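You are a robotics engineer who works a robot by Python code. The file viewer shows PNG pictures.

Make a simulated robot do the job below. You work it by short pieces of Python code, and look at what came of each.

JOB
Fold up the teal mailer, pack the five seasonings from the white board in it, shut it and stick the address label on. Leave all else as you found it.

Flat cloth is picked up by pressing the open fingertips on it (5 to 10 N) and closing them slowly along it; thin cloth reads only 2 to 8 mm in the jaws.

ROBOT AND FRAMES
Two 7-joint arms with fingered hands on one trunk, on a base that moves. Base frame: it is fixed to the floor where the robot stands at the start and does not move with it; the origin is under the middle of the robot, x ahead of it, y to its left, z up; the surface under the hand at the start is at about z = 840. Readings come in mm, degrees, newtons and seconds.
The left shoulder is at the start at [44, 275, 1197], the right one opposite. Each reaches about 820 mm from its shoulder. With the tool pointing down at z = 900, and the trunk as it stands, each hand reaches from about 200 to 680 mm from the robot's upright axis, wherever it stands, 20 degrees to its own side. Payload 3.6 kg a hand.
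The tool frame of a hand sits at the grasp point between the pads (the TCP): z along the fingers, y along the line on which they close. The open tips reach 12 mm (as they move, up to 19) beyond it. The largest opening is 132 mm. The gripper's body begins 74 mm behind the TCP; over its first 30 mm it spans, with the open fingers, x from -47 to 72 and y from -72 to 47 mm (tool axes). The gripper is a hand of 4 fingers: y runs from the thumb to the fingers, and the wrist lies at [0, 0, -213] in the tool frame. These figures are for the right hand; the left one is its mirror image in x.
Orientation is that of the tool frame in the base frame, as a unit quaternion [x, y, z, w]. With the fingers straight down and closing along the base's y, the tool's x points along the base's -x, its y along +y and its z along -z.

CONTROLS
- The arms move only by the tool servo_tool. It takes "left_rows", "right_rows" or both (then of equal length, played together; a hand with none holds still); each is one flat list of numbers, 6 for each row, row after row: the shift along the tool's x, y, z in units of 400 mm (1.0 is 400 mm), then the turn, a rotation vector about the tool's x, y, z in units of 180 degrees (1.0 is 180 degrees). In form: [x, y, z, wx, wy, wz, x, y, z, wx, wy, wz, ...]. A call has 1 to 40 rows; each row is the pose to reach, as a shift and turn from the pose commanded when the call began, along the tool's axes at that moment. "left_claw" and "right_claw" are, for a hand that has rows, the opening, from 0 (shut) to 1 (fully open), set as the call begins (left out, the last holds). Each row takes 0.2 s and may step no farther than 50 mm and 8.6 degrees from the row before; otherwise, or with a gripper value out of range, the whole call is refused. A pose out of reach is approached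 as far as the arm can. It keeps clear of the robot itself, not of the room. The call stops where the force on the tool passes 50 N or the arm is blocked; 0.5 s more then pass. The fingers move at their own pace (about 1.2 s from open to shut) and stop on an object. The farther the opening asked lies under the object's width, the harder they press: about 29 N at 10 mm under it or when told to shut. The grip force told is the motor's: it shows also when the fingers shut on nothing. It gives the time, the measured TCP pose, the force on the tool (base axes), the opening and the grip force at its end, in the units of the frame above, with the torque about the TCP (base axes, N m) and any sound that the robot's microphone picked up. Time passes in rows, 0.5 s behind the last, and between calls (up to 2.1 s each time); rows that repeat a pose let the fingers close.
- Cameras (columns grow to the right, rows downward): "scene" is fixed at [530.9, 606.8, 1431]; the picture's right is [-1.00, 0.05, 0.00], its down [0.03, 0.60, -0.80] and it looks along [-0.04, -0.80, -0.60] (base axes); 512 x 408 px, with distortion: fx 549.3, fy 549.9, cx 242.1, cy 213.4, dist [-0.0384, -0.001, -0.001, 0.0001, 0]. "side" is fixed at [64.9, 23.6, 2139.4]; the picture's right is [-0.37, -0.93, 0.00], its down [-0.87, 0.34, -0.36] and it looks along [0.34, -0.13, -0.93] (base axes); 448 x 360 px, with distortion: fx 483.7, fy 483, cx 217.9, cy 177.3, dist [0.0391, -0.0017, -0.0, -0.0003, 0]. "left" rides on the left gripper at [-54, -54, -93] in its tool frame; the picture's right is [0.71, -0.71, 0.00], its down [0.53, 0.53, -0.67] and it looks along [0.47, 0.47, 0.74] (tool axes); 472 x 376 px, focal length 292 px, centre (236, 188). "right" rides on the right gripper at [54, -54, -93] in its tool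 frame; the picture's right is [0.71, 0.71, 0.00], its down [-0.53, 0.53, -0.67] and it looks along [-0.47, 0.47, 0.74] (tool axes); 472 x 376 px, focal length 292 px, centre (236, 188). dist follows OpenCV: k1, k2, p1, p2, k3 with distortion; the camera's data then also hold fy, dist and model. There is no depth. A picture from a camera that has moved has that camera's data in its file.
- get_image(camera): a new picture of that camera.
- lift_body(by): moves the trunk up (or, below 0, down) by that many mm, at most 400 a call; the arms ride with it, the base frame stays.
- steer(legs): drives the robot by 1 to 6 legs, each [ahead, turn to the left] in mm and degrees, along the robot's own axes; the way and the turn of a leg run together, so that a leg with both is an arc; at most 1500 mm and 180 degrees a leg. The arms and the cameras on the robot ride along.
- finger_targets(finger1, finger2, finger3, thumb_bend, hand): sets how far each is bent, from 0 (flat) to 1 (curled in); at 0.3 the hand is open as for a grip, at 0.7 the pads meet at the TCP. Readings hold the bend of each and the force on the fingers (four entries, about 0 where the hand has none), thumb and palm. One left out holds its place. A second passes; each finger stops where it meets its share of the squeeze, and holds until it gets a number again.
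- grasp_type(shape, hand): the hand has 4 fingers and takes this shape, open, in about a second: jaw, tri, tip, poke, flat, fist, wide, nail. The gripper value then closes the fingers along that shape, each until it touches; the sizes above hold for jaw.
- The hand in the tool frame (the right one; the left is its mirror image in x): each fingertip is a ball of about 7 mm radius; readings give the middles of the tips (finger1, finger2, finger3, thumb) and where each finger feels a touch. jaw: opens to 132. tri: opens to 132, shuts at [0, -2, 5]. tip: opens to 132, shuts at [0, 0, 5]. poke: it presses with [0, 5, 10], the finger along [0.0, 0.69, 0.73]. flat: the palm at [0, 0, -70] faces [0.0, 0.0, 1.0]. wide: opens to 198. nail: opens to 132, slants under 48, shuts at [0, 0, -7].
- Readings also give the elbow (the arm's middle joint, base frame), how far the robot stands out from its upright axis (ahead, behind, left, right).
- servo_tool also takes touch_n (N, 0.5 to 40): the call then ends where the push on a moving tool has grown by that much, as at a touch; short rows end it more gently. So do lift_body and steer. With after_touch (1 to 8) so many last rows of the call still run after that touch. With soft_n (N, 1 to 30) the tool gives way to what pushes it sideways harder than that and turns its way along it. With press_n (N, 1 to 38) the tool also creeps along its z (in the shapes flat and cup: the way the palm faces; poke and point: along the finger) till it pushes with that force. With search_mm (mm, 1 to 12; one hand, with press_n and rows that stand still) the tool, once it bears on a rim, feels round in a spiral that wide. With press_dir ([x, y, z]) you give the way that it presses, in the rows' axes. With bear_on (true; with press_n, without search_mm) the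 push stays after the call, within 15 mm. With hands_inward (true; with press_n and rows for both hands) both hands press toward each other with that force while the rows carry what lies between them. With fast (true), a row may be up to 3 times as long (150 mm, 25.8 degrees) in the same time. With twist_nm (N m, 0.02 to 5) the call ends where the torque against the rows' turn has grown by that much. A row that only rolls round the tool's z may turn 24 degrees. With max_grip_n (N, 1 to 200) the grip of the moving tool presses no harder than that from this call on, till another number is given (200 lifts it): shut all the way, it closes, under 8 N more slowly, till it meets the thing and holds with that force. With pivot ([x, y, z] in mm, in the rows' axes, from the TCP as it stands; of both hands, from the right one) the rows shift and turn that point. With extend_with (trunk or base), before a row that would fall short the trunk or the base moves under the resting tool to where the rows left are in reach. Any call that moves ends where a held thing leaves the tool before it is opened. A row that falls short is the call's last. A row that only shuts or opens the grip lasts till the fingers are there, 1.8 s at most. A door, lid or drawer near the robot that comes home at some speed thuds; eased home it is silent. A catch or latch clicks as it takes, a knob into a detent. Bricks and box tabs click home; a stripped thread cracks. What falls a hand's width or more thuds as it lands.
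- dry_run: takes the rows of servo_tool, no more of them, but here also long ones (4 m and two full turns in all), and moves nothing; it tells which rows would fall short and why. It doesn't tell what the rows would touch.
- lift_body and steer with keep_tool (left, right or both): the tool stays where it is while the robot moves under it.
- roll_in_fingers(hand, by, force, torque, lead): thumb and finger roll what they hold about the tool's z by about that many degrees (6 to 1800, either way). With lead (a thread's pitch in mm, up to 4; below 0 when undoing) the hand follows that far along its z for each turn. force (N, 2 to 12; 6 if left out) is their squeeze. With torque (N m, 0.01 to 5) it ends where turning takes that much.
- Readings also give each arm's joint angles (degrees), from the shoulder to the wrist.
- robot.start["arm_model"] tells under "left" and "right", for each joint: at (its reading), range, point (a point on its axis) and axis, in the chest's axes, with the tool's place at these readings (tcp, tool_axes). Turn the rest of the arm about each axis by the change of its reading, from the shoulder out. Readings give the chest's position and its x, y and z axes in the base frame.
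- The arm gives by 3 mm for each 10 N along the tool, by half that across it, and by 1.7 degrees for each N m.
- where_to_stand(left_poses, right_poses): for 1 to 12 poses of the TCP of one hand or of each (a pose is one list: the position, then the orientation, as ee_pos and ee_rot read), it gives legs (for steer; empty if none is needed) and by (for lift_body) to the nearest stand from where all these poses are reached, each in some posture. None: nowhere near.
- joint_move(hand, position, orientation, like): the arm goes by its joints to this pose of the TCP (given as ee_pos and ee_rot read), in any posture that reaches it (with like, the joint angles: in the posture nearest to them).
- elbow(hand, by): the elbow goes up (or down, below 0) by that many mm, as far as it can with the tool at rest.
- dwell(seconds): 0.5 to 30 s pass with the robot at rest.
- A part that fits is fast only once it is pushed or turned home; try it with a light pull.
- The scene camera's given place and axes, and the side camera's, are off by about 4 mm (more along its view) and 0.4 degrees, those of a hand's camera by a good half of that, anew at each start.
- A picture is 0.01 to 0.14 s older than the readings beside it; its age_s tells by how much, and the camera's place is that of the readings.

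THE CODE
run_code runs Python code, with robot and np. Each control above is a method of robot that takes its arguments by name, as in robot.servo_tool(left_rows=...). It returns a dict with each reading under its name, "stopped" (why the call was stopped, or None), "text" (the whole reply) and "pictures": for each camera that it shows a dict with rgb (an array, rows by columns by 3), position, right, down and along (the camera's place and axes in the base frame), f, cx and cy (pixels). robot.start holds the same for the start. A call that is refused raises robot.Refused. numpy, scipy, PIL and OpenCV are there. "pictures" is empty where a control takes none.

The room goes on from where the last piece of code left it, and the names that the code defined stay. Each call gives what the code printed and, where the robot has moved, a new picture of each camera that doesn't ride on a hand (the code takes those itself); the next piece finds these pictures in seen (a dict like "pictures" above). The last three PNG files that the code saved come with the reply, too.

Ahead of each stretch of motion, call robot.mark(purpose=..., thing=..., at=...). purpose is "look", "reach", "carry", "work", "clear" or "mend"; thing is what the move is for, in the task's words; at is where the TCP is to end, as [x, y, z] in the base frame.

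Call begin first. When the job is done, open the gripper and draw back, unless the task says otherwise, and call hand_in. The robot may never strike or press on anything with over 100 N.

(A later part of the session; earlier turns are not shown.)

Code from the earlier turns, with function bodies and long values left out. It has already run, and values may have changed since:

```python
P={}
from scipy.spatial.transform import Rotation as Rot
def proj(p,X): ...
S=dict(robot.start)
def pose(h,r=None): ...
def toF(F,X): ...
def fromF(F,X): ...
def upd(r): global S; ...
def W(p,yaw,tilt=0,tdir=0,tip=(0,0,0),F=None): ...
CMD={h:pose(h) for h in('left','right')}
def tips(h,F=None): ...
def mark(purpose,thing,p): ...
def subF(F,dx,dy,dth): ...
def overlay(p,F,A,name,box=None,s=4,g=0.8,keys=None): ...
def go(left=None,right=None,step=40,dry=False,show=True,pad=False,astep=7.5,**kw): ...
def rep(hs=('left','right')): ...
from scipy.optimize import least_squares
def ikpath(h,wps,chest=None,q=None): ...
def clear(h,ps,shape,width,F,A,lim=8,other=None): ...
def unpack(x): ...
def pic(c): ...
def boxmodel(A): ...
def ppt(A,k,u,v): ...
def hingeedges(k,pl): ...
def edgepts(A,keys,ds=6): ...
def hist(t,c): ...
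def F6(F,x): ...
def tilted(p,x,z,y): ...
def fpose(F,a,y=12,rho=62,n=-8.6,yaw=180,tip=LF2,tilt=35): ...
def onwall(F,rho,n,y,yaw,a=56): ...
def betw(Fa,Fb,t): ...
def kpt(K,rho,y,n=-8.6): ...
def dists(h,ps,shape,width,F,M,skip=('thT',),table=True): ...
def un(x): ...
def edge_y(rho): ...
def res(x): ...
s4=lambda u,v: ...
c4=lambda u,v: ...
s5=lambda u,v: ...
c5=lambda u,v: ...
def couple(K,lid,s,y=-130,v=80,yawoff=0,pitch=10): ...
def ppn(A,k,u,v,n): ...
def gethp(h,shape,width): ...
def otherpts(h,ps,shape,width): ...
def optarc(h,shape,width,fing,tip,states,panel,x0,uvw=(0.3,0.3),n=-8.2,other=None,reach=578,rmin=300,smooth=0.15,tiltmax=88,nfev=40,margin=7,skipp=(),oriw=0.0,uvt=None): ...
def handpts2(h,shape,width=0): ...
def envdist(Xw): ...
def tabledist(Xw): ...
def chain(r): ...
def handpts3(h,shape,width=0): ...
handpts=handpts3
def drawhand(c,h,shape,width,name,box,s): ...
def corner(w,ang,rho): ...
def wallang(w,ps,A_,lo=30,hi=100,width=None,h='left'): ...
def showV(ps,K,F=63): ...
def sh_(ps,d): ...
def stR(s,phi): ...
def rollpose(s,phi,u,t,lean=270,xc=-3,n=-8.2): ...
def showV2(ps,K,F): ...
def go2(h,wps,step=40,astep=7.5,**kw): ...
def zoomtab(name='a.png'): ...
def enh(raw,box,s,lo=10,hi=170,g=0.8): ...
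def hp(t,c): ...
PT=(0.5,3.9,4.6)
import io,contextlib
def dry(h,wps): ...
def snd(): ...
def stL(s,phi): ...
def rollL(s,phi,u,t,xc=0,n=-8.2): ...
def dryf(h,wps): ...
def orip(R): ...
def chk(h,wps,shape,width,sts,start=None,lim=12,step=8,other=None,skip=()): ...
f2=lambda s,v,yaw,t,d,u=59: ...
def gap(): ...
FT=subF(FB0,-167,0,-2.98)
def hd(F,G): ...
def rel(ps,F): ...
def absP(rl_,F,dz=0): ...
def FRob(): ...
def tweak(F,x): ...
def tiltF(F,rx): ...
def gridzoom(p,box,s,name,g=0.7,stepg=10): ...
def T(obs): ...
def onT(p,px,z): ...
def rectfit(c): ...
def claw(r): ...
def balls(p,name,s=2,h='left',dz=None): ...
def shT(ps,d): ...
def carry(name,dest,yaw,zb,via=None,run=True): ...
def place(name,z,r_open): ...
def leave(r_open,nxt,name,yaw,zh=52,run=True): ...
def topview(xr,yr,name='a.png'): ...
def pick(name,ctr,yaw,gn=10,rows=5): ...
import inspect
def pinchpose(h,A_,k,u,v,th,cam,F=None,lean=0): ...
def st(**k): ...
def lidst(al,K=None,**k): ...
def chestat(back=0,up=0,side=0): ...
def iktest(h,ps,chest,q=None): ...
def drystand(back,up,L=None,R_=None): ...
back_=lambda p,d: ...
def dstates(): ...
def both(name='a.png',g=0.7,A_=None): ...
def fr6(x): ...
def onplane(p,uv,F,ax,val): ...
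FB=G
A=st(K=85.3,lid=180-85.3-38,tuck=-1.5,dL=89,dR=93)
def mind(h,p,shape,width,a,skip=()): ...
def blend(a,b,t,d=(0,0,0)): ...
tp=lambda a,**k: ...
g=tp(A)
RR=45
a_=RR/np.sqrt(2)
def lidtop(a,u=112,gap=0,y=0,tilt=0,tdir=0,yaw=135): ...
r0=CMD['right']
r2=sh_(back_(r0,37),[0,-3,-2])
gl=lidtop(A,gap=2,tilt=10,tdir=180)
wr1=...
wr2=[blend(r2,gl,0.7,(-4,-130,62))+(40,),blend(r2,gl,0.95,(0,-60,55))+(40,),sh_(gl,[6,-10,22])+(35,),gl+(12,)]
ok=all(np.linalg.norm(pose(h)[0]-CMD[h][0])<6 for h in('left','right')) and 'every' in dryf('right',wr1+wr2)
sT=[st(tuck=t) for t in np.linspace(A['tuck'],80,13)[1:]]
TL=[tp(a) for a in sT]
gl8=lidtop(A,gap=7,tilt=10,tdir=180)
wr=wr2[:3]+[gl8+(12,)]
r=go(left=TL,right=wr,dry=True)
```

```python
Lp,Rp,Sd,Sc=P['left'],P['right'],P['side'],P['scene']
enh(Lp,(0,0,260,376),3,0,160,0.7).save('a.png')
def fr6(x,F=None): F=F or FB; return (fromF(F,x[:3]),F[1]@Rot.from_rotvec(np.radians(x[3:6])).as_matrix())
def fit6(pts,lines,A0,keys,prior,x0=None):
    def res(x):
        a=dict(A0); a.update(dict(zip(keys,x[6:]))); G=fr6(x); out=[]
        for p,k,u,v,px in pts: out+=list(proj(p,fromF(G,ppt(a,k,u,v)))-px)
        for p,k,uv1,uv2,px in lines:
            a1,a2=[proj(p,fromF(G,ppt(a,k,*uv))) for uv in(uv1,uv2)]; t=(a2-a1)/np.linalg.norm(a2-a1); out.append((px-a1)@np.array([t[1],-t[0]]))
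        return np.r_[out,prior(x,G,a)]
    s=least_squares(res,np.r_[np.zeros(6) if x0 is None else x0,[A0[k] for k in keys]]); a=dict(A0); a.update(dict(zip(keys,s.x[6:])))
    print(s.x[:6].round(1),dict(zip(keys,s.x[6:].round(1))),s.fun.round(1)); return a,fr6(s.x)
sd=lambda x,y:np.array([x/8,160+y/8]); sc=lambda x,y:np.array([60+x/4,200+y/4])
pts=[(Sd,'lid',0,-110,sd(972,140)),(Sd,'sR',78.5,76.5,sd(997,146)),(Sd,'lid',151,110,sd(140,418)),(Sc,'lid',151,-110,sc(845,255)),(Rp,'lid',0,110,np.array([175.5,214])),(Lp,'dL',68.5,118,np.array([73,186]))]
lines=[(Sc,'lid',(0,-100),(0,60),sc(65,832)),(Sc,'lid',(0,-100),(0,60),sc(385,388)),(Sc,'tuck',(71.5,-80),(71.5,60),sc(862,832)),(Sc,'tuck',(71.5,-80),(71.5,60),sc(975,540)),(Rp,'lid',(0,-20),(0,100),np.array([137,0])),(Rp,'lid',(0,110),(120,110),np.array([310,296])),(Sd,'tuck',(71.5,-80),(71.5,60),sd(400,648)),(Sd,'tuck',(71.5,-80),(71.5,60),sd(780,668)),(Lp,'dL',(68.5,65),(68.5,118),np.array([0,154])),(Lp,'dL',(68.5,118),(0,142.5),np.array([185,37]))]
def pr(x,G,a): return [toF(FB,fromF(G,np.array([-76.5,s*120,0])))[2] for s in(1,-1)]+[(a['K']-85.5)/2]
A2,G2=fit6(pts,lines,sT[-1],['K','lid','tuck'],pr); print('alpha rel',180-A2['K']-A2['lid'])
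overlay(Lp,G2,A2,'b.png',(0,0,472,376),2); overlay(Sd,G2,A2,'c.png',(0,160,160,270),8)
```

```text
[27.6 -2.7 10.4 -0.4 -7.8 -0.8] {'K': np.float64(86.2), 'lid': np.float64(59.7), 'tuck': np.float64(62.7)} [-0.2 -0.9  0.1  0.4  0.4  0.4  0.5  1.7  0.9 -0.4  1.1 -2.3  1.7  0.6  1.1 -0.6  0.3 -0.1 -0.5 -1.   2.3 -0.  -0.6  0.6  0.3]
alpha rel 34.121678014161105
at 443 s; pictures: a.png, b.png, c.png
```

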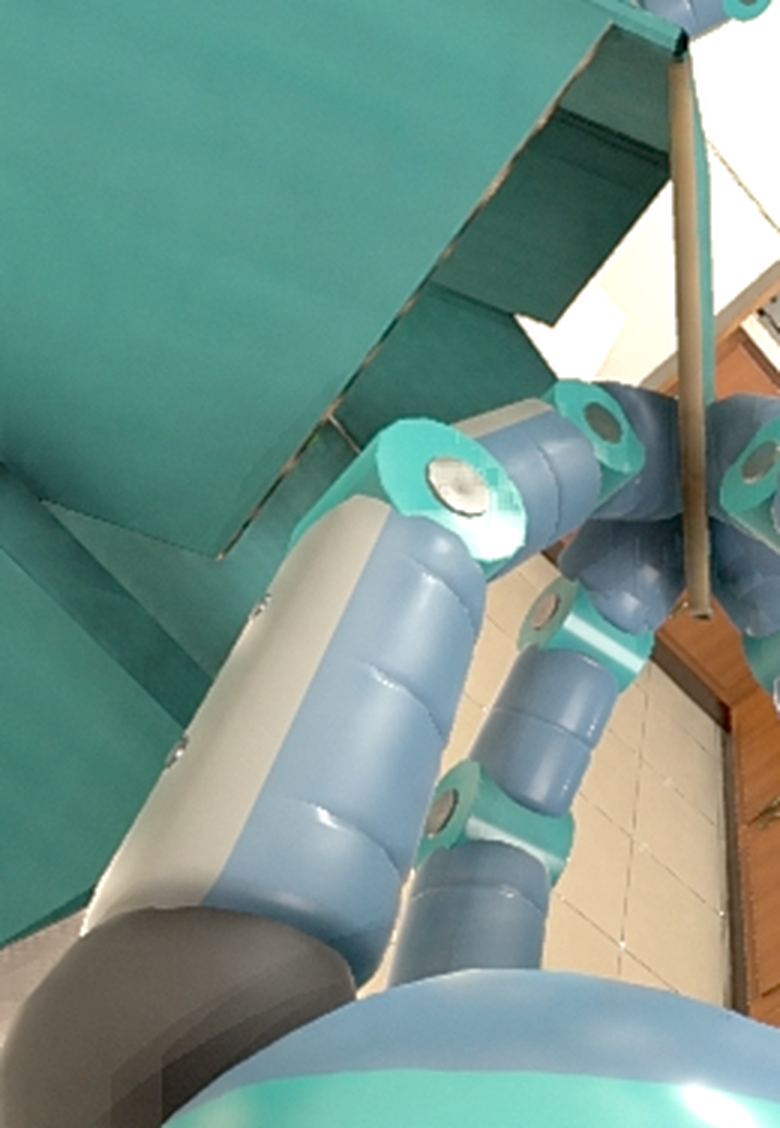

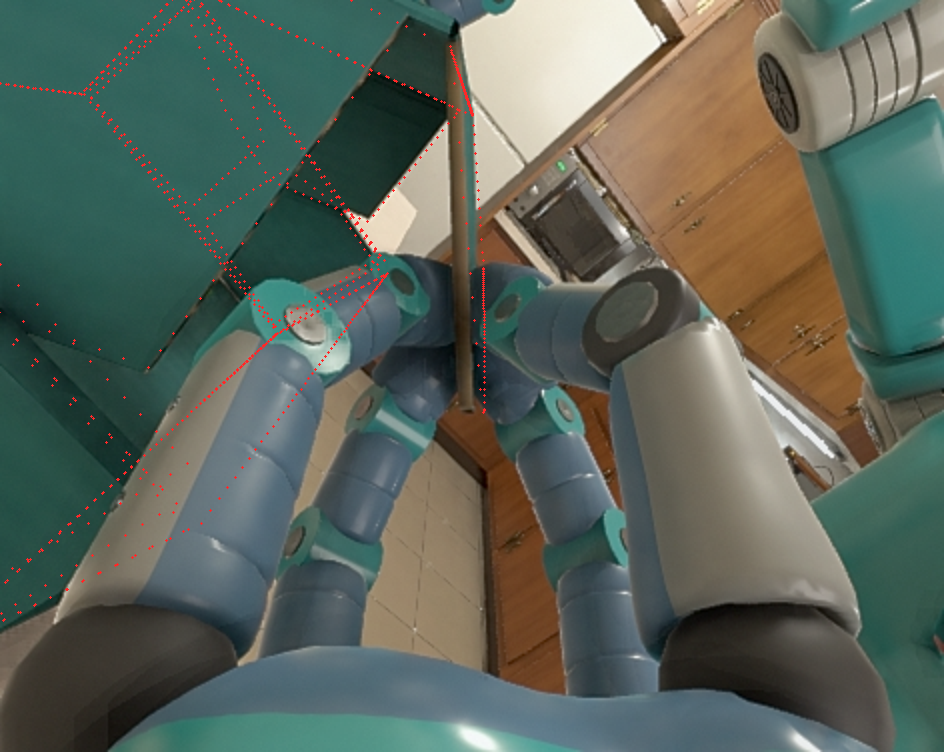

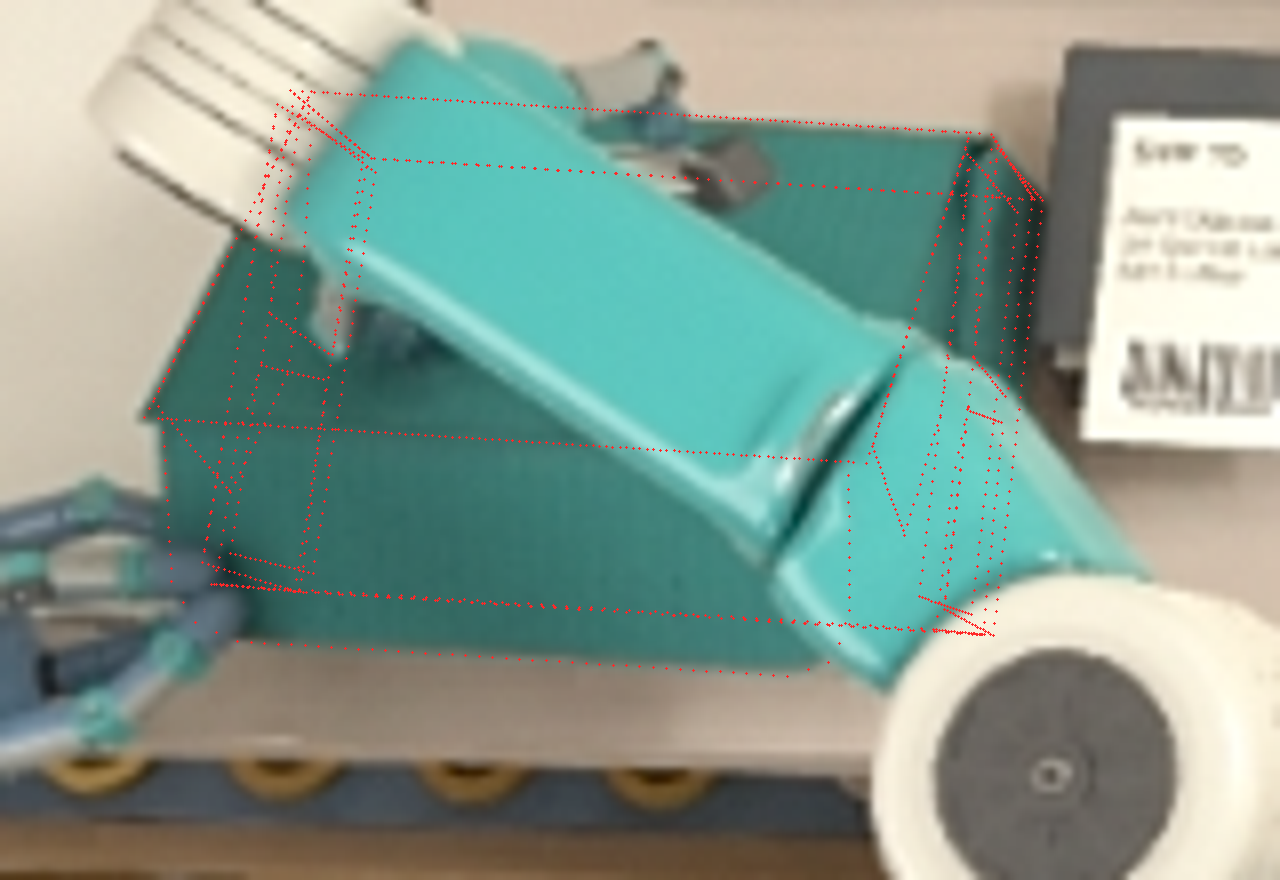

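```python
def pframe(G,a,k):
    o,U,V,N=boxmodel(a)[k][0]; return (fromF(G,o),G[1]@np.stack([U,V,np.cross(U,V)],1))
def relp(F,ps): return (toF(F,ps[0]),F[1].T@ps[1])
def absp(F,ps): return (fromF(F,ps[0]),F[1]@ps[1])
fe=toF(FB,fromF(G2,np.array([-76.5,0,0]))); print('front edge',fe,'crease',toF(FB,fromF(G2,ppt(A2,'lid',151,0))))
G3=subF(FB,fe[0]+76.5-4,-1.0,-0.4); A3=dict(A2); A3.update(K=85.8,lid=180-85.8-36,tuck=77)
def between(t):
    G=blend(G2,G3,t); a={k:A2[k]*(1-t)+A3[k]*t for k in A2}; return G,a
rl=relp(pframe(G2,A2,'tuck'),CMD['left']); tipR=CMD['right'][0]+CMD['right'][1]@np.array([a_,a_,5]); rr=toF(pframe(G2,A2,'lid'),tipR); print('left in tuck frame',rl[0].round(1),'right tips in lid frame',rr.round(1))
ML=[];MR=[]
for t in np.linspace(0,1,7)[1:]:
    G,a=between(t); ML.append(absp(pframe(G,a,'tuck'),rl)); MR.append((CMD['right'][0]+fromF(pframe(G,a,'lid'),rr)-tipR,CMD['right'][1]))
FBs=FB; FB=G3
print(toF(FB,ML[-1][0]).round(1),toF(FB,MR[-1][0]).round(1),clear('left',ML[-1],'jaw',5,FB,A3,10)); print([mind('left',ML[-1],'jaw',5,A3,('tuck',))]); FB=FBs
print(toF(FB,ML[-1][0])-toF(FB,CMD['left'][0]),toF(FB,MR[-1][0])-toF(FB,CMD['right'][0]),np.degrees(Rot.from_matrix(ML[-1][1]@CMD['left'][1].T).as_rotvec()@FB[1]))
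r=go(left=ML,right=MR,dry=True)
```

```text
front edge [-48.2  -1.7   0. ] crease [-37.6  -1.  166.4]
left in tuck frame [48.3 95.3  0.6] right tips in lid frame [121.4   1.4  -4.6]
[-74.8  95.3 134.4] [ 30.1   1.7 166.5] tuck/f3T:-3 tuck/f1T:-2 tuck/thT:-1 tuck/f2T:0 tuck/f3c:1 tuck/f1c:2 tuck/thc:3
[(4.3, 'sL/f2a')]
[23.5  0.2 -1.7] [19.9  0.5 -3.7] [ 0.3 -4.6  0.4]
6 rows every row is in reach []
at 443 s; pictures: scene, side
```

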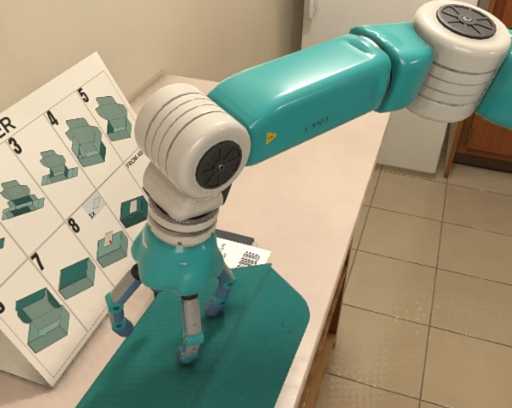

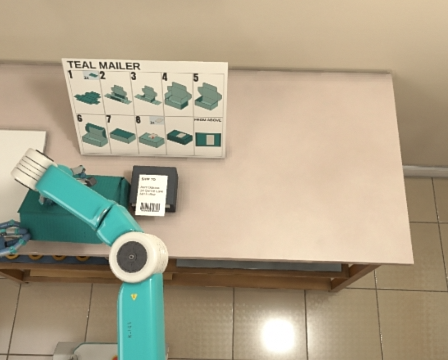

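```python
MR=[sh_(p,[0,0,-1.0*(i+1)/6]) for i,p in enumerate(MR)]
mark('mend','tuck flap of the mailer',ML[-1][0]); go(left=ML,right=MR); print(S['left_wrist_torque'])
FB=G3; A=A3
pic('side');pic('scene'); both(A_=A)
overlay(P['side'],FB,A,'c.png',(0,160,160,270),8); overlay(P['scene'],FB,A,'b.png',(60,200,360,408),4)
```

```text
t 444.9 stopped None
left tcpB [-51.   96.3 134.1] F_B [-0.9  2.  -0.1] w 5.5 ff [40.9, 24.4, 37.7, 0.1, 21.0, 0.1] err [-1.1  1.5 -0.3] roterr [0.  0.8 0. ]
   tips [[-43.4, 92.2, 135.7], [-49.3, 91.6, 128.3], [-58.4, 91.5, 134.9], [-50.2, 94.9, 142.0]] q [22.7, 17.4, -14.4, 91.1, -61.1, 53.8, -79.7]
right tcpB [ 54.    2.3 164.2] F_B [ 2.  -0.4  4.1] w 75.8 ff [0.0, 4.1, 0.1, 0.0, 0.0, 0.0] err [-0.5  1.8 -1.3] roterr [ 0.2  0.3 -0.1]
   tips [[22.8, -29.1, 153.7], [24.2, 34.2, 154.0], [85.3, 34.2, 164.9], [85.2, -29.3, 164.9]] q [101.5, 20.8, -82.2, 53.7, -84.3, 83.1, 100.4]
  >> left_touch: [[-4.6, -3.4, 8.3], [2.7, 3.7, 6.1], [6.5, 3.2, 9.5], [-1.8, -4.8, 3.8]]
  >> right_touch: [-, [3.6, 44.2, 13.1], -, -]
[0.14, 0.25, -0.09]
at 445 s; pictures: scene, side, a.png, c.png, b.png
```

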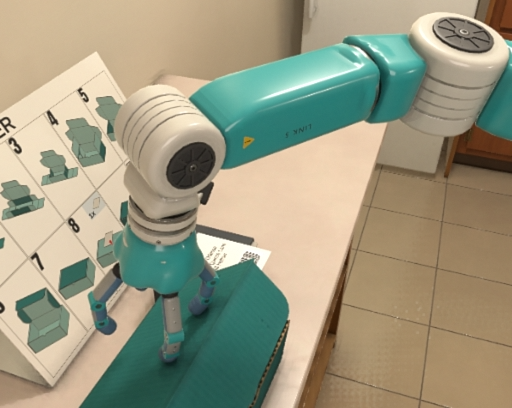

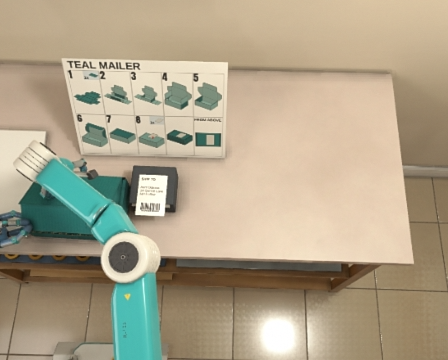

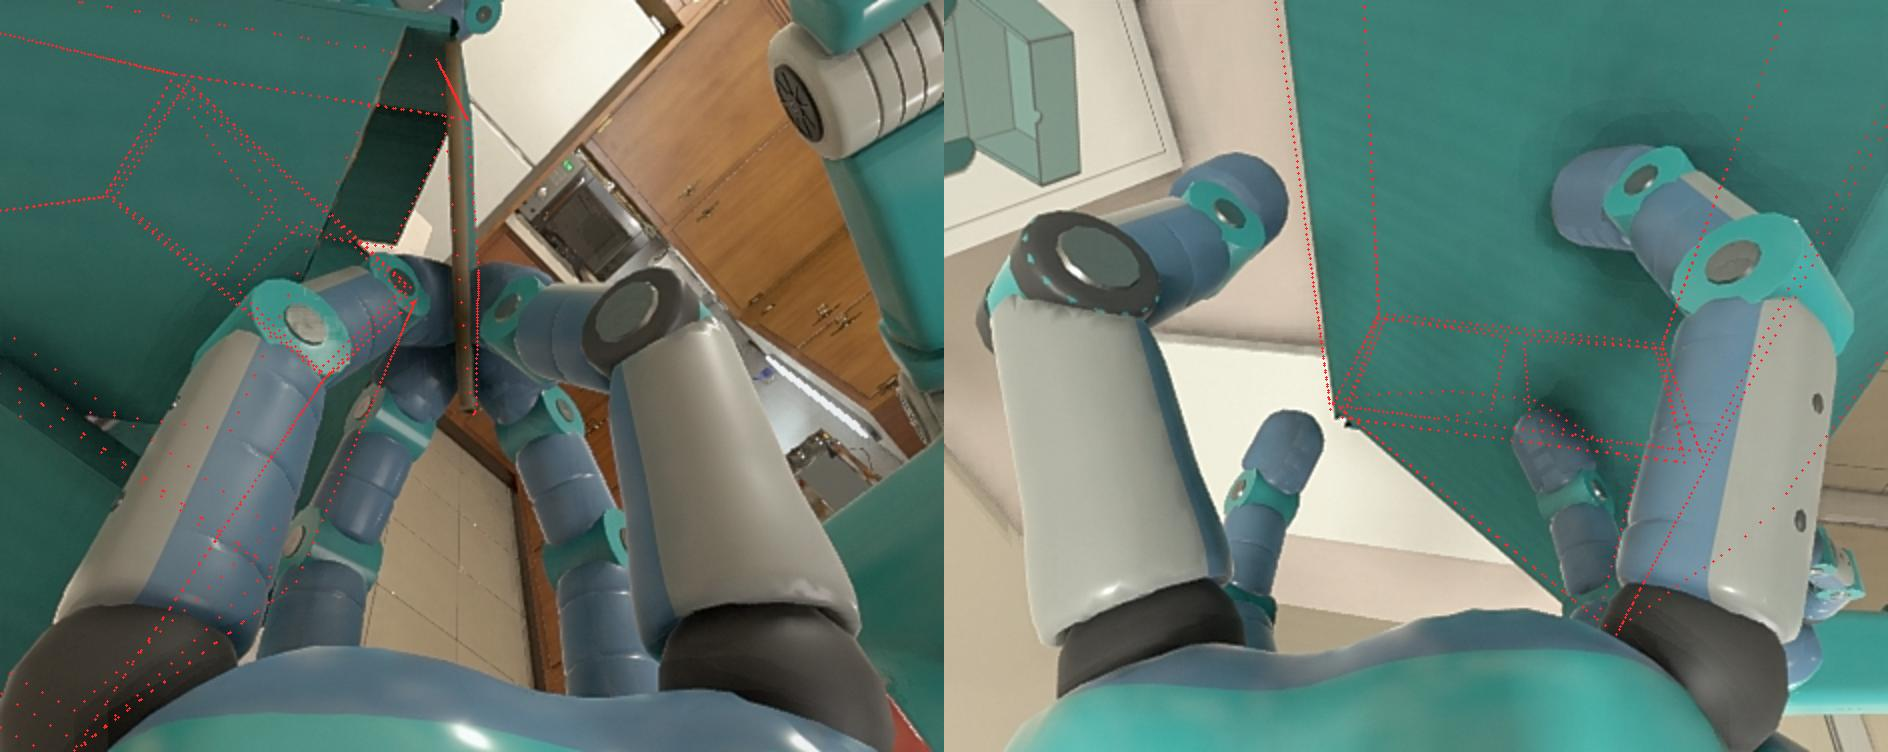

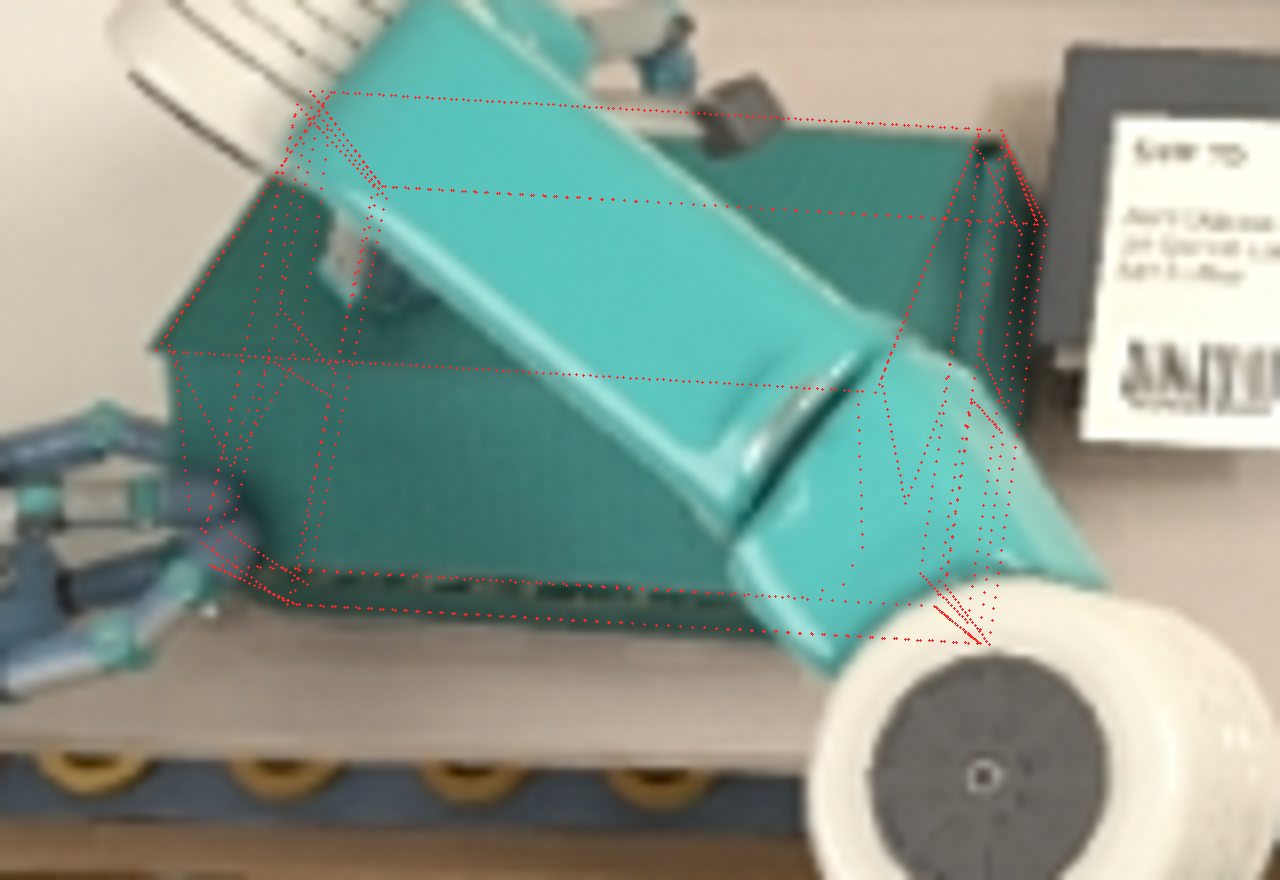

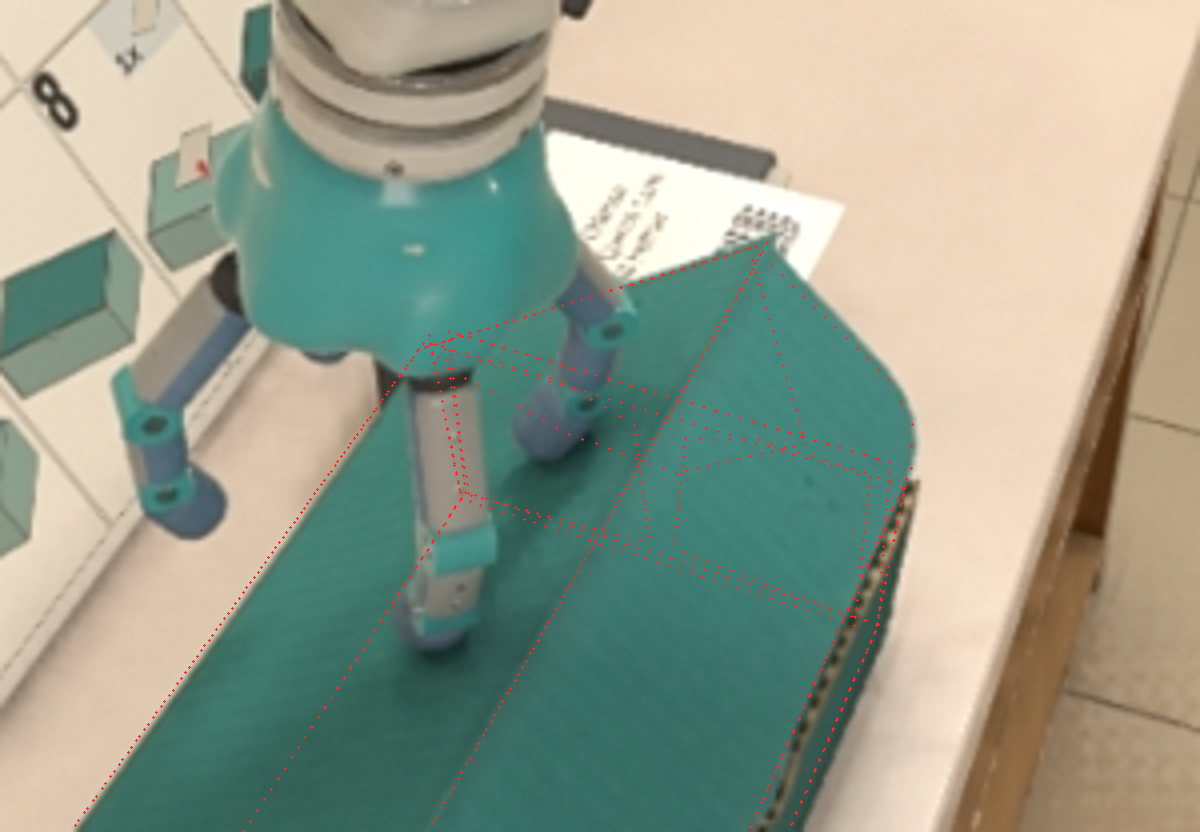

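```python
src=inspect.getsource(boxmodel).replace("149.5","g('LL')").replace("g=lambda k:A.get(k,0)","g=lambda k:A.get(k,149.5 if k=='LL' else 0)")
exec(src,globals()); A['LL']=151.
Lp,Rp,Sd,Sc=P['left'],P['right'],P['side'],P['scene']
pts=[(Sd,'lid',0,-110,sd(978,142)),(Sd,'tuck',0,110,sd(152,348)),(Sc,'tuck',0,-110,sc(775,237)),(Rp,'K',77.5,117,np.array([196,209])),(Lp,'tuck',0,108,np.array([226,15])),(Sc,'F',77,-117,sc(915,483))]
lines=[(Sc,'lid',(0,-100),(0,60),sc(80,832)),(Sc,'lid',(0,-100),(0,60),sc(385,402)),(Sc,'tuck',(71.5,-80),(71.5,60),sc(752,832)),(Sc,'tuck',(71.5,-80),(71.5,60),sc(895,500)),(Rp,'lid',(0,-20),(0,100),np.array([169,0])),
(Sd,'F',(0,-80),(0,60),sd(400,613)),(Sd,'F',(0,-80),(0,60),sd(760,640)),(Sd,'F',(77,-80),(77,60),sd(440,583)),(Sd,'F',(77,-80),(77,60),sd(720,601)),(Sc,'F',(77,-80),(77,60),sc(765,832)),(Sc,'F',(0,-80),(0,60),sc(803,832)),(Sc,'F',(0,-80),(0,60),sc(888,612)),
(Lp,'dL',(68.5,118),(0,142.5),np.array([200,18])),(Lp,'dL',(68.5,118),(0,142.5),np.array([160,120])),(Lp,'tuck',(0,104),(53,104),np.array([229,120]))]
def pr(x,G,a): return [x[2]*3,x[3]*5,x[4]*5,(a['K']-85.5)/2,(a['F']-85)/2]
A4,G4=fit6(pts,lines,A,['K','lid','tuck','F','LL'],pr); print('alpha',180-A4['K']-A4['lid'])
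print('tips right lid frame',toF(pframe(G4,A4,'lid'),fromF(FB,tips('right'))).round(1)); print('left TCP in tuck frame',toF(pframe(G4,A4,'tuck'),pose('left')[0]).round(1))
```

```text
[-2.3  2.4  0.4  0.1 -0.1 -0.4] {'K': np.float64(85.9), 'lid': np.float64(56.4), 'tuck': np.float64(81.0), 'F': np.float64(84.6), 'LL': np.float64(149.3)} [-0.5 -0.5 -1.  -0.5 -2.   0.4 -0.8 -1.9 -0.5  1.5  0.1  1.5  0.5 -1.2  3.6  1.3 -1.3 -0.3  0.2 -0.5 -0.4  1.   1.3 -1.4 -0.1 -0.3 -2.   1.1  0.4 -0.6  0.2
 -0.2]
alpha 37.7636521984035
tips right lid frame [[109.4 -30.3  -9.7]
 [109.1  33.1 -10.2]
 [ 67.3  33.9 -56.1]
 [ 66.8 -29.6 -56.7]]
left TCP in tuck frame [52.6 94.1  0.5]
at 445 s; pictures: none, as the robot has not moved
```

```python
FB=subF(FB,-2.3,2.4,-0.4); A=A4; A['LL']=149.5; A['dL']=A['dR']=89
rl=relp(pframe(FB,A,'tuck'),CMD['left']); UN=[absp(pframe(FB,st(tuck=t),'tuck'),rl) for t in(74,67,60,54)]
print(np.round(orip(UN[-1][1])),toF(FB,UN[-1][0]).round())
n_,X_,r_=handpts('right','jaw',76); oth=(X_@CMD['right'][1].T+CMD['right'][0],r_)
PS=[lidst(37,tuck=50),lidst(36,tuck=75),lidst(34,tuck=99),lidst(21,tuck=97)]
sols=[]
for yaw0 in(0,90,180,270):
    print('---',yaw0)
    pss,v=optarc('left','poke',0,'th',PT,PS,'tuck',[[yaw0,55,135,56,0],[yaw0,58,138,55,0],[yaw0,62,140,52,0],[yaw0,62,140,42,0]],other=oth,oriw=0.03,nfev=25)
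    f=[np.round(np.degrees(np.arccos(np.dot(p[1]@np.array([0,.69,.73]),FB[1]@boxmodel(a)['tuck'][0][3])))) for p,a in zip(pss,PS)]
    print('finger vs normal',f,'turn from now',np.degrees(Rot.from_matrix(pss[0][1]@UN[-1][1].T).magnitude()).round()); sols.append((pss,v))
```

```text
[136.  96. 110.] [-85.  92. 155.]
--- 0
cost 1
{'K': 86, 'lid': 57, 'F': 85, 'tuck': 50, 'dR': 89, 'eFR': 90, 'eKR': 90, 'eKL': 90, 'eFL': 90, 'sR': 90, 'rR': 86, 'iR': 95, 'sL': 90, 'rL': 86, 'iL': 95, 'dL': 89, 'LL': 150} [ -7.  50. 152.  56.  -0.] 363 tuck/thT:-2 tuck/thc:2 tuck/thb:5
{'K': 86, 'lid': 58, 'F': 85, 'tuck': 75, 'dR': 89, 'eFR': 90, 'eKR': 90, 'eKL': 90, 'eFL': 90, 'sR': 90, 'rR': 86, 'iR': 95, 'sL': 90, 'rL': 86, 'iL': 95, 'dL': 89, 'LL': 150} [ -7.  51. 151.  55.   0.] 367 tuck/thT:-1
{'K': 86, 'lid': 60, 'F': 85, 'tuck': 99, 'dR': 89, 'eFR': 90, 'eKR': 90, 'eKL': 90, 'eFL': 90, 'sR': 90, 'rR': 86, 'iR': 95, 'sL': 90, 'rL': 86, 'iL': 95, 'dL': 89, 'LL': 150} [ -7.  53. 151.  52.  -0.] 379 tuck/thT:0
{'K': 86, 'lid': 73, 'F': 85, 'tuck': 97, 'dR': 89, 'eFR': 90, 'eKR': 90, 'eKL': 90, 'eFL': 90, 'sR': 90, 'rR': 86, 'iR': 95, 'sL': 90, 'rL': 86, 'iL': 95, 'dL': 89, 'LL': 150} [ -6.  53. 151.  41.   0.] 379 tuck/thT:0
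finger vs normal [np.float64(79.0), np.float64(55.0), np.float64(31.0), np.float64(22.0)] turn from now 173.0
--- 90
cost 0
{'K': 86, 'lid': 57, 'F': 85, 'tuck': 50, 'dR': 89, 'eFR': 90, 'eKR': 90, 'eKL': 90, 'eFL': 90, 'sR': 90, 'rR': 86, 'iR': 95, 'sL': 90, 'rL': 86, 'iL': 95, 'dL': 89, 'LL': 150} [ 83.  54. 148.  56.  -0.] 356 tuck/thT:0
{'K': 86, 'lid': 58, 'F': 85, 'tuck': 75, 'dR': 89, 'eFR': 90, 'eKR': 90, 'eKL': 90, 'eFL': 90, 'sR': 90, 'rR': 86, 'iR': 95, 'sL': 90, 'rL': 86, 'iL': 95, 'dL': 89, 'LL': 150} [ 83.  55. 148.  55.  -0.] 362 tuck/thT:0
{'K': 86, 'lid': 60, 'F': 85, 'tuck': 99, 'dR': 89, 'eFR': 90, 'eKR': 90, 'eKL': 90, 'eFL': 90, 'sR': 90, 'rR': 86, 'iR': 95, 'sL': 90, 'rL': 86, 'iL': 95, 'dL': 89, 'LL': 150} [ 83.  56. 148.  52.   0.] 375 tuck/thT:0
{'K': 86, 'lid': 73, 'F': 85, 'tuck': 97, 'dR': 89, 'eFR': 90, 'eKR': 90, 'eKL': 90, 'eFL': 90, 'sR': 90, 'rR': 86, 'iR': 95, 'sL': 90, 'rL': 86, 'iL': 95, 'dL': 89, 'LL': 150} [ 83.  57. 148.  42.  -0.] 376 tuck/thT:0
finger vs normal [np.float64(37.0), np.float64(18.0), np.float64(24.0), np.float64(32.0)] turn from now 95.0
--- 180
cost 0
{'K': 86, 'lid': 57, 'F': 85, 'tuck': 50, 'dR': 89, 'eFR': 90, 'eKR': 90, 'eKL': 90, 'eFL': 90, 'sR': 90, 'rR': 86, 'iR': 95, 'sL': 90, 'rL': 86, 'iL': 95, 'dL': 89, 'LL': 150} [175.  51. 147.  56.   0.] 363 tuck/thT:0
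{'K': 86, 'lid': 58, 'F': 85, 'tuck': 75, 'dR': 89, 'eFR': 90, 'eKR': 90, 'eKL': 90, 'eFL': 90, 'sR': 90, 'rR': 86, 'iR': 95, 'sL': 90, 'rL': 86, 'iL': 95, 'dL': 89, 'LL': 150} [176.  52. 147.  55.   0.] 368 tuck/thT:-1
{'K': 86, 'lid': 60, 'F': 85, 'tuck': 99, 'dR': 89, 'eFR': 90, 'eKR': 90, 'eKL': 90, 'eFL': 90, 'sR': 90, 'rR': 86, 'iR': 95, 'sL': 90, 'rL': 86, 'iL': 95, 'dL': 89, 'LL': 150} [176.  53. 146.  52.  -0.] 382 tuck/thT:-2 tuck/thc:3
{'K': 86, 'lid': 73, 'F': 85, 'tuck': 97, 'dR': 89, 'eFR': 90, 'eKR': 90, 'eKL': 90, 'eFL': 90, 'sR': 90, 'rR': 86, 'iR': 95, 'sL': 90, 'rL': 86, 'iL': 95, 'dL': 89, 'LL': 150} [176.  53. 146.  42.   0.] 382 tuck/thT:-2 tuck/thc:2 tuck/thb:5
finger vs normal [np.float64(25.0), np.float64(45.0), np.float64(67.0), np.float64(77.0)] turn from now 58.0
--- 270
cost 0
{'K': 86, 'lid': 57, 'F': 85, 'tuck': 50, 'dR': 89, 'eFR': 90, 'eKR': 90, 'eKL': 90, 'eFL': 90, 'sR': 90, 'rR': 86, 'iR': 95, 'sL': 90, 'rL': 86, 'iL': 95, 'dL': 89, 'LL': 150} [265.  59. 147.  56.  -0.] 344 tuck/thT:-2 tuck/thc:1 tuck/thb:3
{'K': 86, 'lid': 58, 'F': 85, 'tuck': 75, 'dR': 89, 'eFR': 90, 'eKR': 90, 'eKL': 90, 'eFL': 90, 'sR': 90, 'rR': 86, 'iR': 95, 'sL': 90, 'rL': 86, 'iL': 95, 'dL': 89, 'LL': 150} [265.  60. 147.  55.  -0.] 352 tuck/thT:-2 tuck/thc:2 tuck/thb:6
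{'K': 86, 'lid': 60, 'F': 85, 'tuck': 99, 'dR': 89, 'eFR': 90, 'eKR': 90, 'eKL': 90, 'eFL': 90, 'sR': 90, 'rR': 86, 'iR': 95, 'sL': 90, 'rL': 86, 'iL': 95, 'dL': 89, 'LL': 150} [266.  61. 148.  52.   0.] 367 tuck/thT:-2 tuck/thc:3
{'K': 86, 'lid': 73, 'F': 85, 'tuck': 97, 'dR': 89, 'eFR': 90, 'eKR': 90, 'eKL': 90, 'eFL': 90, 'sR': 90, 'rR': 86, 'iR': 95, 'sL': 90, 'rL': 86, 'iL': 95, 'dL': 89, 'LL': 150} [266.  62. 149.  42.   0.] 369 tuck/thT:-1 tuck/thc:4
finger vs normal [np.float64(80.0), np.float64(74.0), np.float64(70.0), np.float64(69.0)] turn from now 109.0
at 445 s; pictures: none, as the robot has not moved
```

```python
def tk(a,u,gap=0,y=0,yaw=103,tilt=57,tdir=142): return W(ppn(a,'tuck',u,y,-(8.35+gap)),yaw,tilt,tdir,tip=PT)
Ar=st(tuck=50)
u0=UN[-1]; ua=absp(pframe(FB,st(tuck=52),'tuck'),rl); b1=back_(ua,30); pre=tk(Ar,56,22)
b2=blend(back_(ua,52),pre,0.15,(0,12,8))
w1=[u0,ua,b1+(15,),b2+(25,)]; w2=[blend(b2,pre,0.5,(-18,8,34))+(35,),pre+(30,)]
oR=(CMD['right'],'jaw',76)
chk('left',w1[2:],'jaw',32,Ar,lim=12,start=ua,other=oR); print(clear('left',b2,'jaw',132,FB,Ar,20))
chk('left',w2,'poke',0,Ar,lim=20,start=b2,other=oR)
push=[tk(a,u) for a,u in zip(PS,(56,55,52,42))]
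chk('left',push,'poke',0,[Ar]+PS,lim=20,start=pre,other=oR,skip=('tuck/th',))
print(dryf('left',UN+w1+w2+push)); ikpath('left',[UN[-1],b2,pre]+push)
```

```text
0 [-96. 120. 154.] tuck/f3T:4 tuck/thT:7 tuck/f3c:8 tuck/f1T:9 tuck/thc:10 tuck/f2T:12
1 [-103.  132.  166.] 

0 [-120.   74.  214.] tuck/thT:15
1 [-100.   -0.  193.] tuck/f2b:19
0 [-97.  -0. 170.] tuck/f2b:-2 tuck/f2c:2 tuck/f2a:6 tuck/f2T:9
1 [-90.  -0. 144.] tuck/f2b:-1 tuck/f2c:4 tuck/f2a:6 tuck/f2T:11
2 [-74.  -0. 124.] tuck/f2b:7 tuck/f1b:7 tuck/f2c:10 tuck/f1c:10 lid/f1b:11 tuck/f2a:14 lid/f1a:14 tuck/f2T:17
3 [-79.  -0.  99.] tuck/f1b:0 lid/f1b:0 tuck/f1c:4 F/f2b:4 lid/f1c:6 F/f2c:8 tuck/f2b:11 lid/f1a:11
every row is in reach
0 [ 25.  31. -24. 104. -66.  37. -40.] err 0 0 elbow [-391. 1082.   61.]
1 [ 25.  43. -24. 113. -73.  36. -31.] err 0 0 elbow [-398. 1137.   96.]
2 [  68.   32.  -56.  123. -146.   75.   18.] err 0 0 elbow [-239. 1020.  226.]
3 [  71.   35.  -64.  122. -149.   69.   23.] err 0 0 elbow [-237. 1029.  242.]
4 [  70.   35.  -68.  120. -152.   65.   25.] err 0 0 elbow [-239. 1032.  238.]
5 [  69.   35.  -69.  116. -154.   61.   24.] err 0 0 elbow [-241. 1031.  228.]
6 [  65.   33.  -70.  116. -158.   61.   23.] err 0 0 elbow [-250. 1031.  204.]
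at 445 s; pictures: scene, side
```

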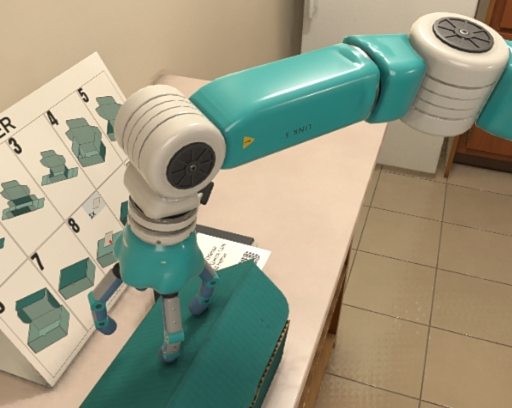

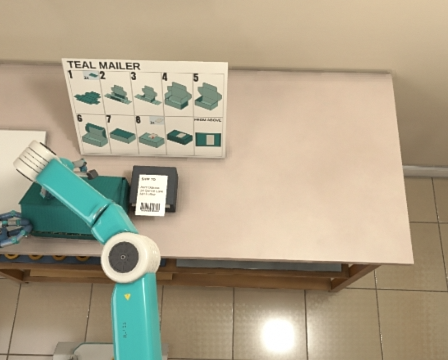

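```python
PS=[lidst(37,tuck=50),lidst(36,tuck=66),lidst(35,tuck=82),lidst(34,tuck=99),lidst(27,tuck=98),lidst(21,tuck=97)]
US=(56,56,55,52,47,42)
for yaw0,td in((100,155),(125,160)):
    with contextlib.redirect_stdout(io.StringIO()):
        pss,v=optarc('left','poke',0,'th',PT,PS,'tuck',[[yaw0,50+3*i,td,u,0] for i,u in enumerate(US)],other=oth,oriw=0.03,nfev=30,margin=12,uvw=(1,1),smooth=0.1)
    print(v.round()); chk('left',pss,'poke',0,[Ar]+PS,lim=14,start=sh_(pss[0],[0,0,20]),other=oR,skip=('tuck/thT',))
    print([np.round(np.degrees(np.arccos(np.dot(p[1]@np.array([0,.69,.73]),FB[1]@boxmodel(a)['tuck'][0][3])))) for p,a in zip(pss,PS)]); ikpath('left',[UN[-1],b2]+pss); sols.append((pss,v))
```

```text
[[ 87.  52. 160.  56.   0.]
 [ 87.  54. 159.  56.  -0.]
 [ 88.  56. 158.  55.  -0.]
 [ 89.  58. 158.  52.   0.]
 [ 89.  59. 158.  47.  -0.]
 [ 89.  60. 159.  42.   0.]]
0 [-97.  -2. 168.] tuck/thc:8 tuck/f2b:12
1 [-95.  -2. 150.] tuck/thc:9 tuck/f2b:12
2 [-88.  -2. 134.] tuck/thc:10 tuck/f2b:14
3 [-75.  -2. 123.] tuck/thc:9
4 [-78.  -2. 109.] tuck/thc:9
5 [-80.  -2.  97.] tuck/thc:9 F/thT:10 tuck/f1b:12 lid/f1b:12 F/f2b:12 F/thc:14
[np.float64(43.0), np.float64(31.0), np.float64(25.0), np.float64(28.0), np.float64(31.0), np.float64(34.0)]
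0 [ 25.  31. -24. 104. -66.  37. -40.] err 0 0 elbow [-391. 1082.   61.]
1 [ 25.  43. -24. 113. -73.  36. -31.] err 0 0 elbow [-398. 1137.   96.]
2 [  92.   30.  -80.  119. -143.   80.   19.] err 0 0 elbow [-218.  970.  339.]
3 [  98.   31.  -91.  119. -147.   74.   30.] err 0 0 elbow [-220.  963.  367.]
4 [ 100.   30.  -97.  118. -151.   70.   38.] err 0 0 elbow [-221.  955.  374.]
5 [ 101.   29. -101.  116. -155.   68.   42.] err 0 0 elbow [-221.  950.  374.]
6 [ 101.   27. -105.  116. -159.   68.   47.] err 0 0 elbow [-220.  940.  373.]
7 [ 102.   25. -108.  115. -161.   69.   51.] err 0 0 elbow [-221.  928.  374.]
[[129.  50. 169.  56.  -0.]
 [127.  52. 167.  56.  -0.]
 [126.  54. 165.  55.   0.]
 [126.  57. 165.  52.   0.]
 [126.  59. 165.  47.   0.]
 [126.  61. 166.  42.  -0.]]
0 [-96.  -2. 170.] tuck/thc:10 tuck/f2b:12 tuck/f2c:14
1 [-94.  -2. 151.] tuck/thc:10 tuck/f2b:13
2 [-86.  -2. 135.] tuck/thc:9
3 [-74.  -1. 124.] tuck/thc:8
4 [-77.  -1. 110.] tuck/thc:7 tuck/f1b:14
5 [-78.  -1.  99.] tuck/thc:7 F/thT:11 tuck/f1b:12 F/f2b:13 lid/f1b:14
[np.float64(24.0), np.float64(23.0), np.float64(30.0), np.float64(42.0), np.float64(46.0), np.float64(49.0)]
0 [ 25.  31. -24. 104. -66.  37. -40.] err 0 0 elbow [-391. 1082.   61.]
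1 [ 25.  43. -24. 113. -73.  36. -31.] err 0 0 elbow [-398. 1137.   96.]
2 [  95.   26.  -80.  115. -137.   87.   58.] err 0 0 elbow [-217.  944.  347.]
3 [ 103.   27.  -93.  116. -139.   77.   69.] err 0 0 elbow [-224.  935.  389.]
4 [ 107.   26. -101.  115. -144.   73.   76.] err 0 0 elbow [-227.  924.  402.]
5 [ 108.   24. -105.  114. -148.   70.   80.] err 0 0 elbow [-228.  916.  403.]
6 [ 109.   21. -109.  114. -151.   71.   86.] err 0 0 elbow [-229.  901.  402.]
7 [ 110.   18. -113.  113. -153.   72.   91.] err 0 0 elbow [-232.  884.  402.]
at 445 s; pictures: none, as the robot has not moved
```

```python
def tk(a,u,gap=0,y=0,tilt=None):
    ph=a['tuck']; al=180-a['K']-a['lid']; t=tilt or 51+(ph-al-13)*9/63
    return W(ppn(a,'tuck',u,y,-(8.35+gap)),113,t,164,tip=PT)
pre=tk(Ar,56,20); b2=blend(back_(ua,54),pre,0.12,(0,14,8))
mark('clear','tuck flap of the mailer',b2[0]); go(left=UN,show=False); print(S['left_wrist_torque'],S['left_contact_force'],S['right_finger forces'])
go2('left',[ua,ua,b1+(15,),b2+(25,)],left_claw=claw(23)); rep(['right'])
pic('side');pic('scene'); both(A_=Ar)
overlay(P['side'],FB,Ar,'c.png',(0,160,160,270),8); overlay(P['scene'],FB,Ar,'b.png',(60,200,360,408),4)
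```

```text
[0.06, 0.2, -0.01] [-1.1, 0.6, 0.3] [0.7, 4.0, 0.0, 0.0, 0.0, 0.0]
t 448.8 stopped None
left tcpB [-105.3  140.8  165.9] F_B [ 0.7 -0.3  0. ] w 32.4 ff [0.1, 0.0, 0.1, 0.0, 0.0, 0.1] err [-1.5  1.3  1.2] roterr [0.2 0.4 0.5]
   tips [[-84.5, 144.9, 156.9], [-111.6, 132.9, 144.1], [-123.3, 127.1, 174.3], [-95.2, 137.0, 187.6]] q [23.1, 43.3, -21.9, 114.9, -75.5, 36.3, -26.1]
t 448.8 stopped None
right tcpB [ 31.2  -0.2 163.4] F_B [ 0.  -0.1  0.1] w 75.8 ff [0.3, 0.3, 0.0, 0.0, 0.0, 0.0] err [-1.3  0.2 -2.1] roterr [-0.   0.4 -0.1]
   tips [[1.4, -32.4, 151.9], [0.2, 31.3, 153.6], [62.1, 32.1, 164.0], [62.8, -31.4, 164.2]] q [101.6, 20.8, -82.3, 54.0, -84.3, 83.2, 100.5]
at 449 s; pictures: scene, side, a.png, c.png, b.png
```

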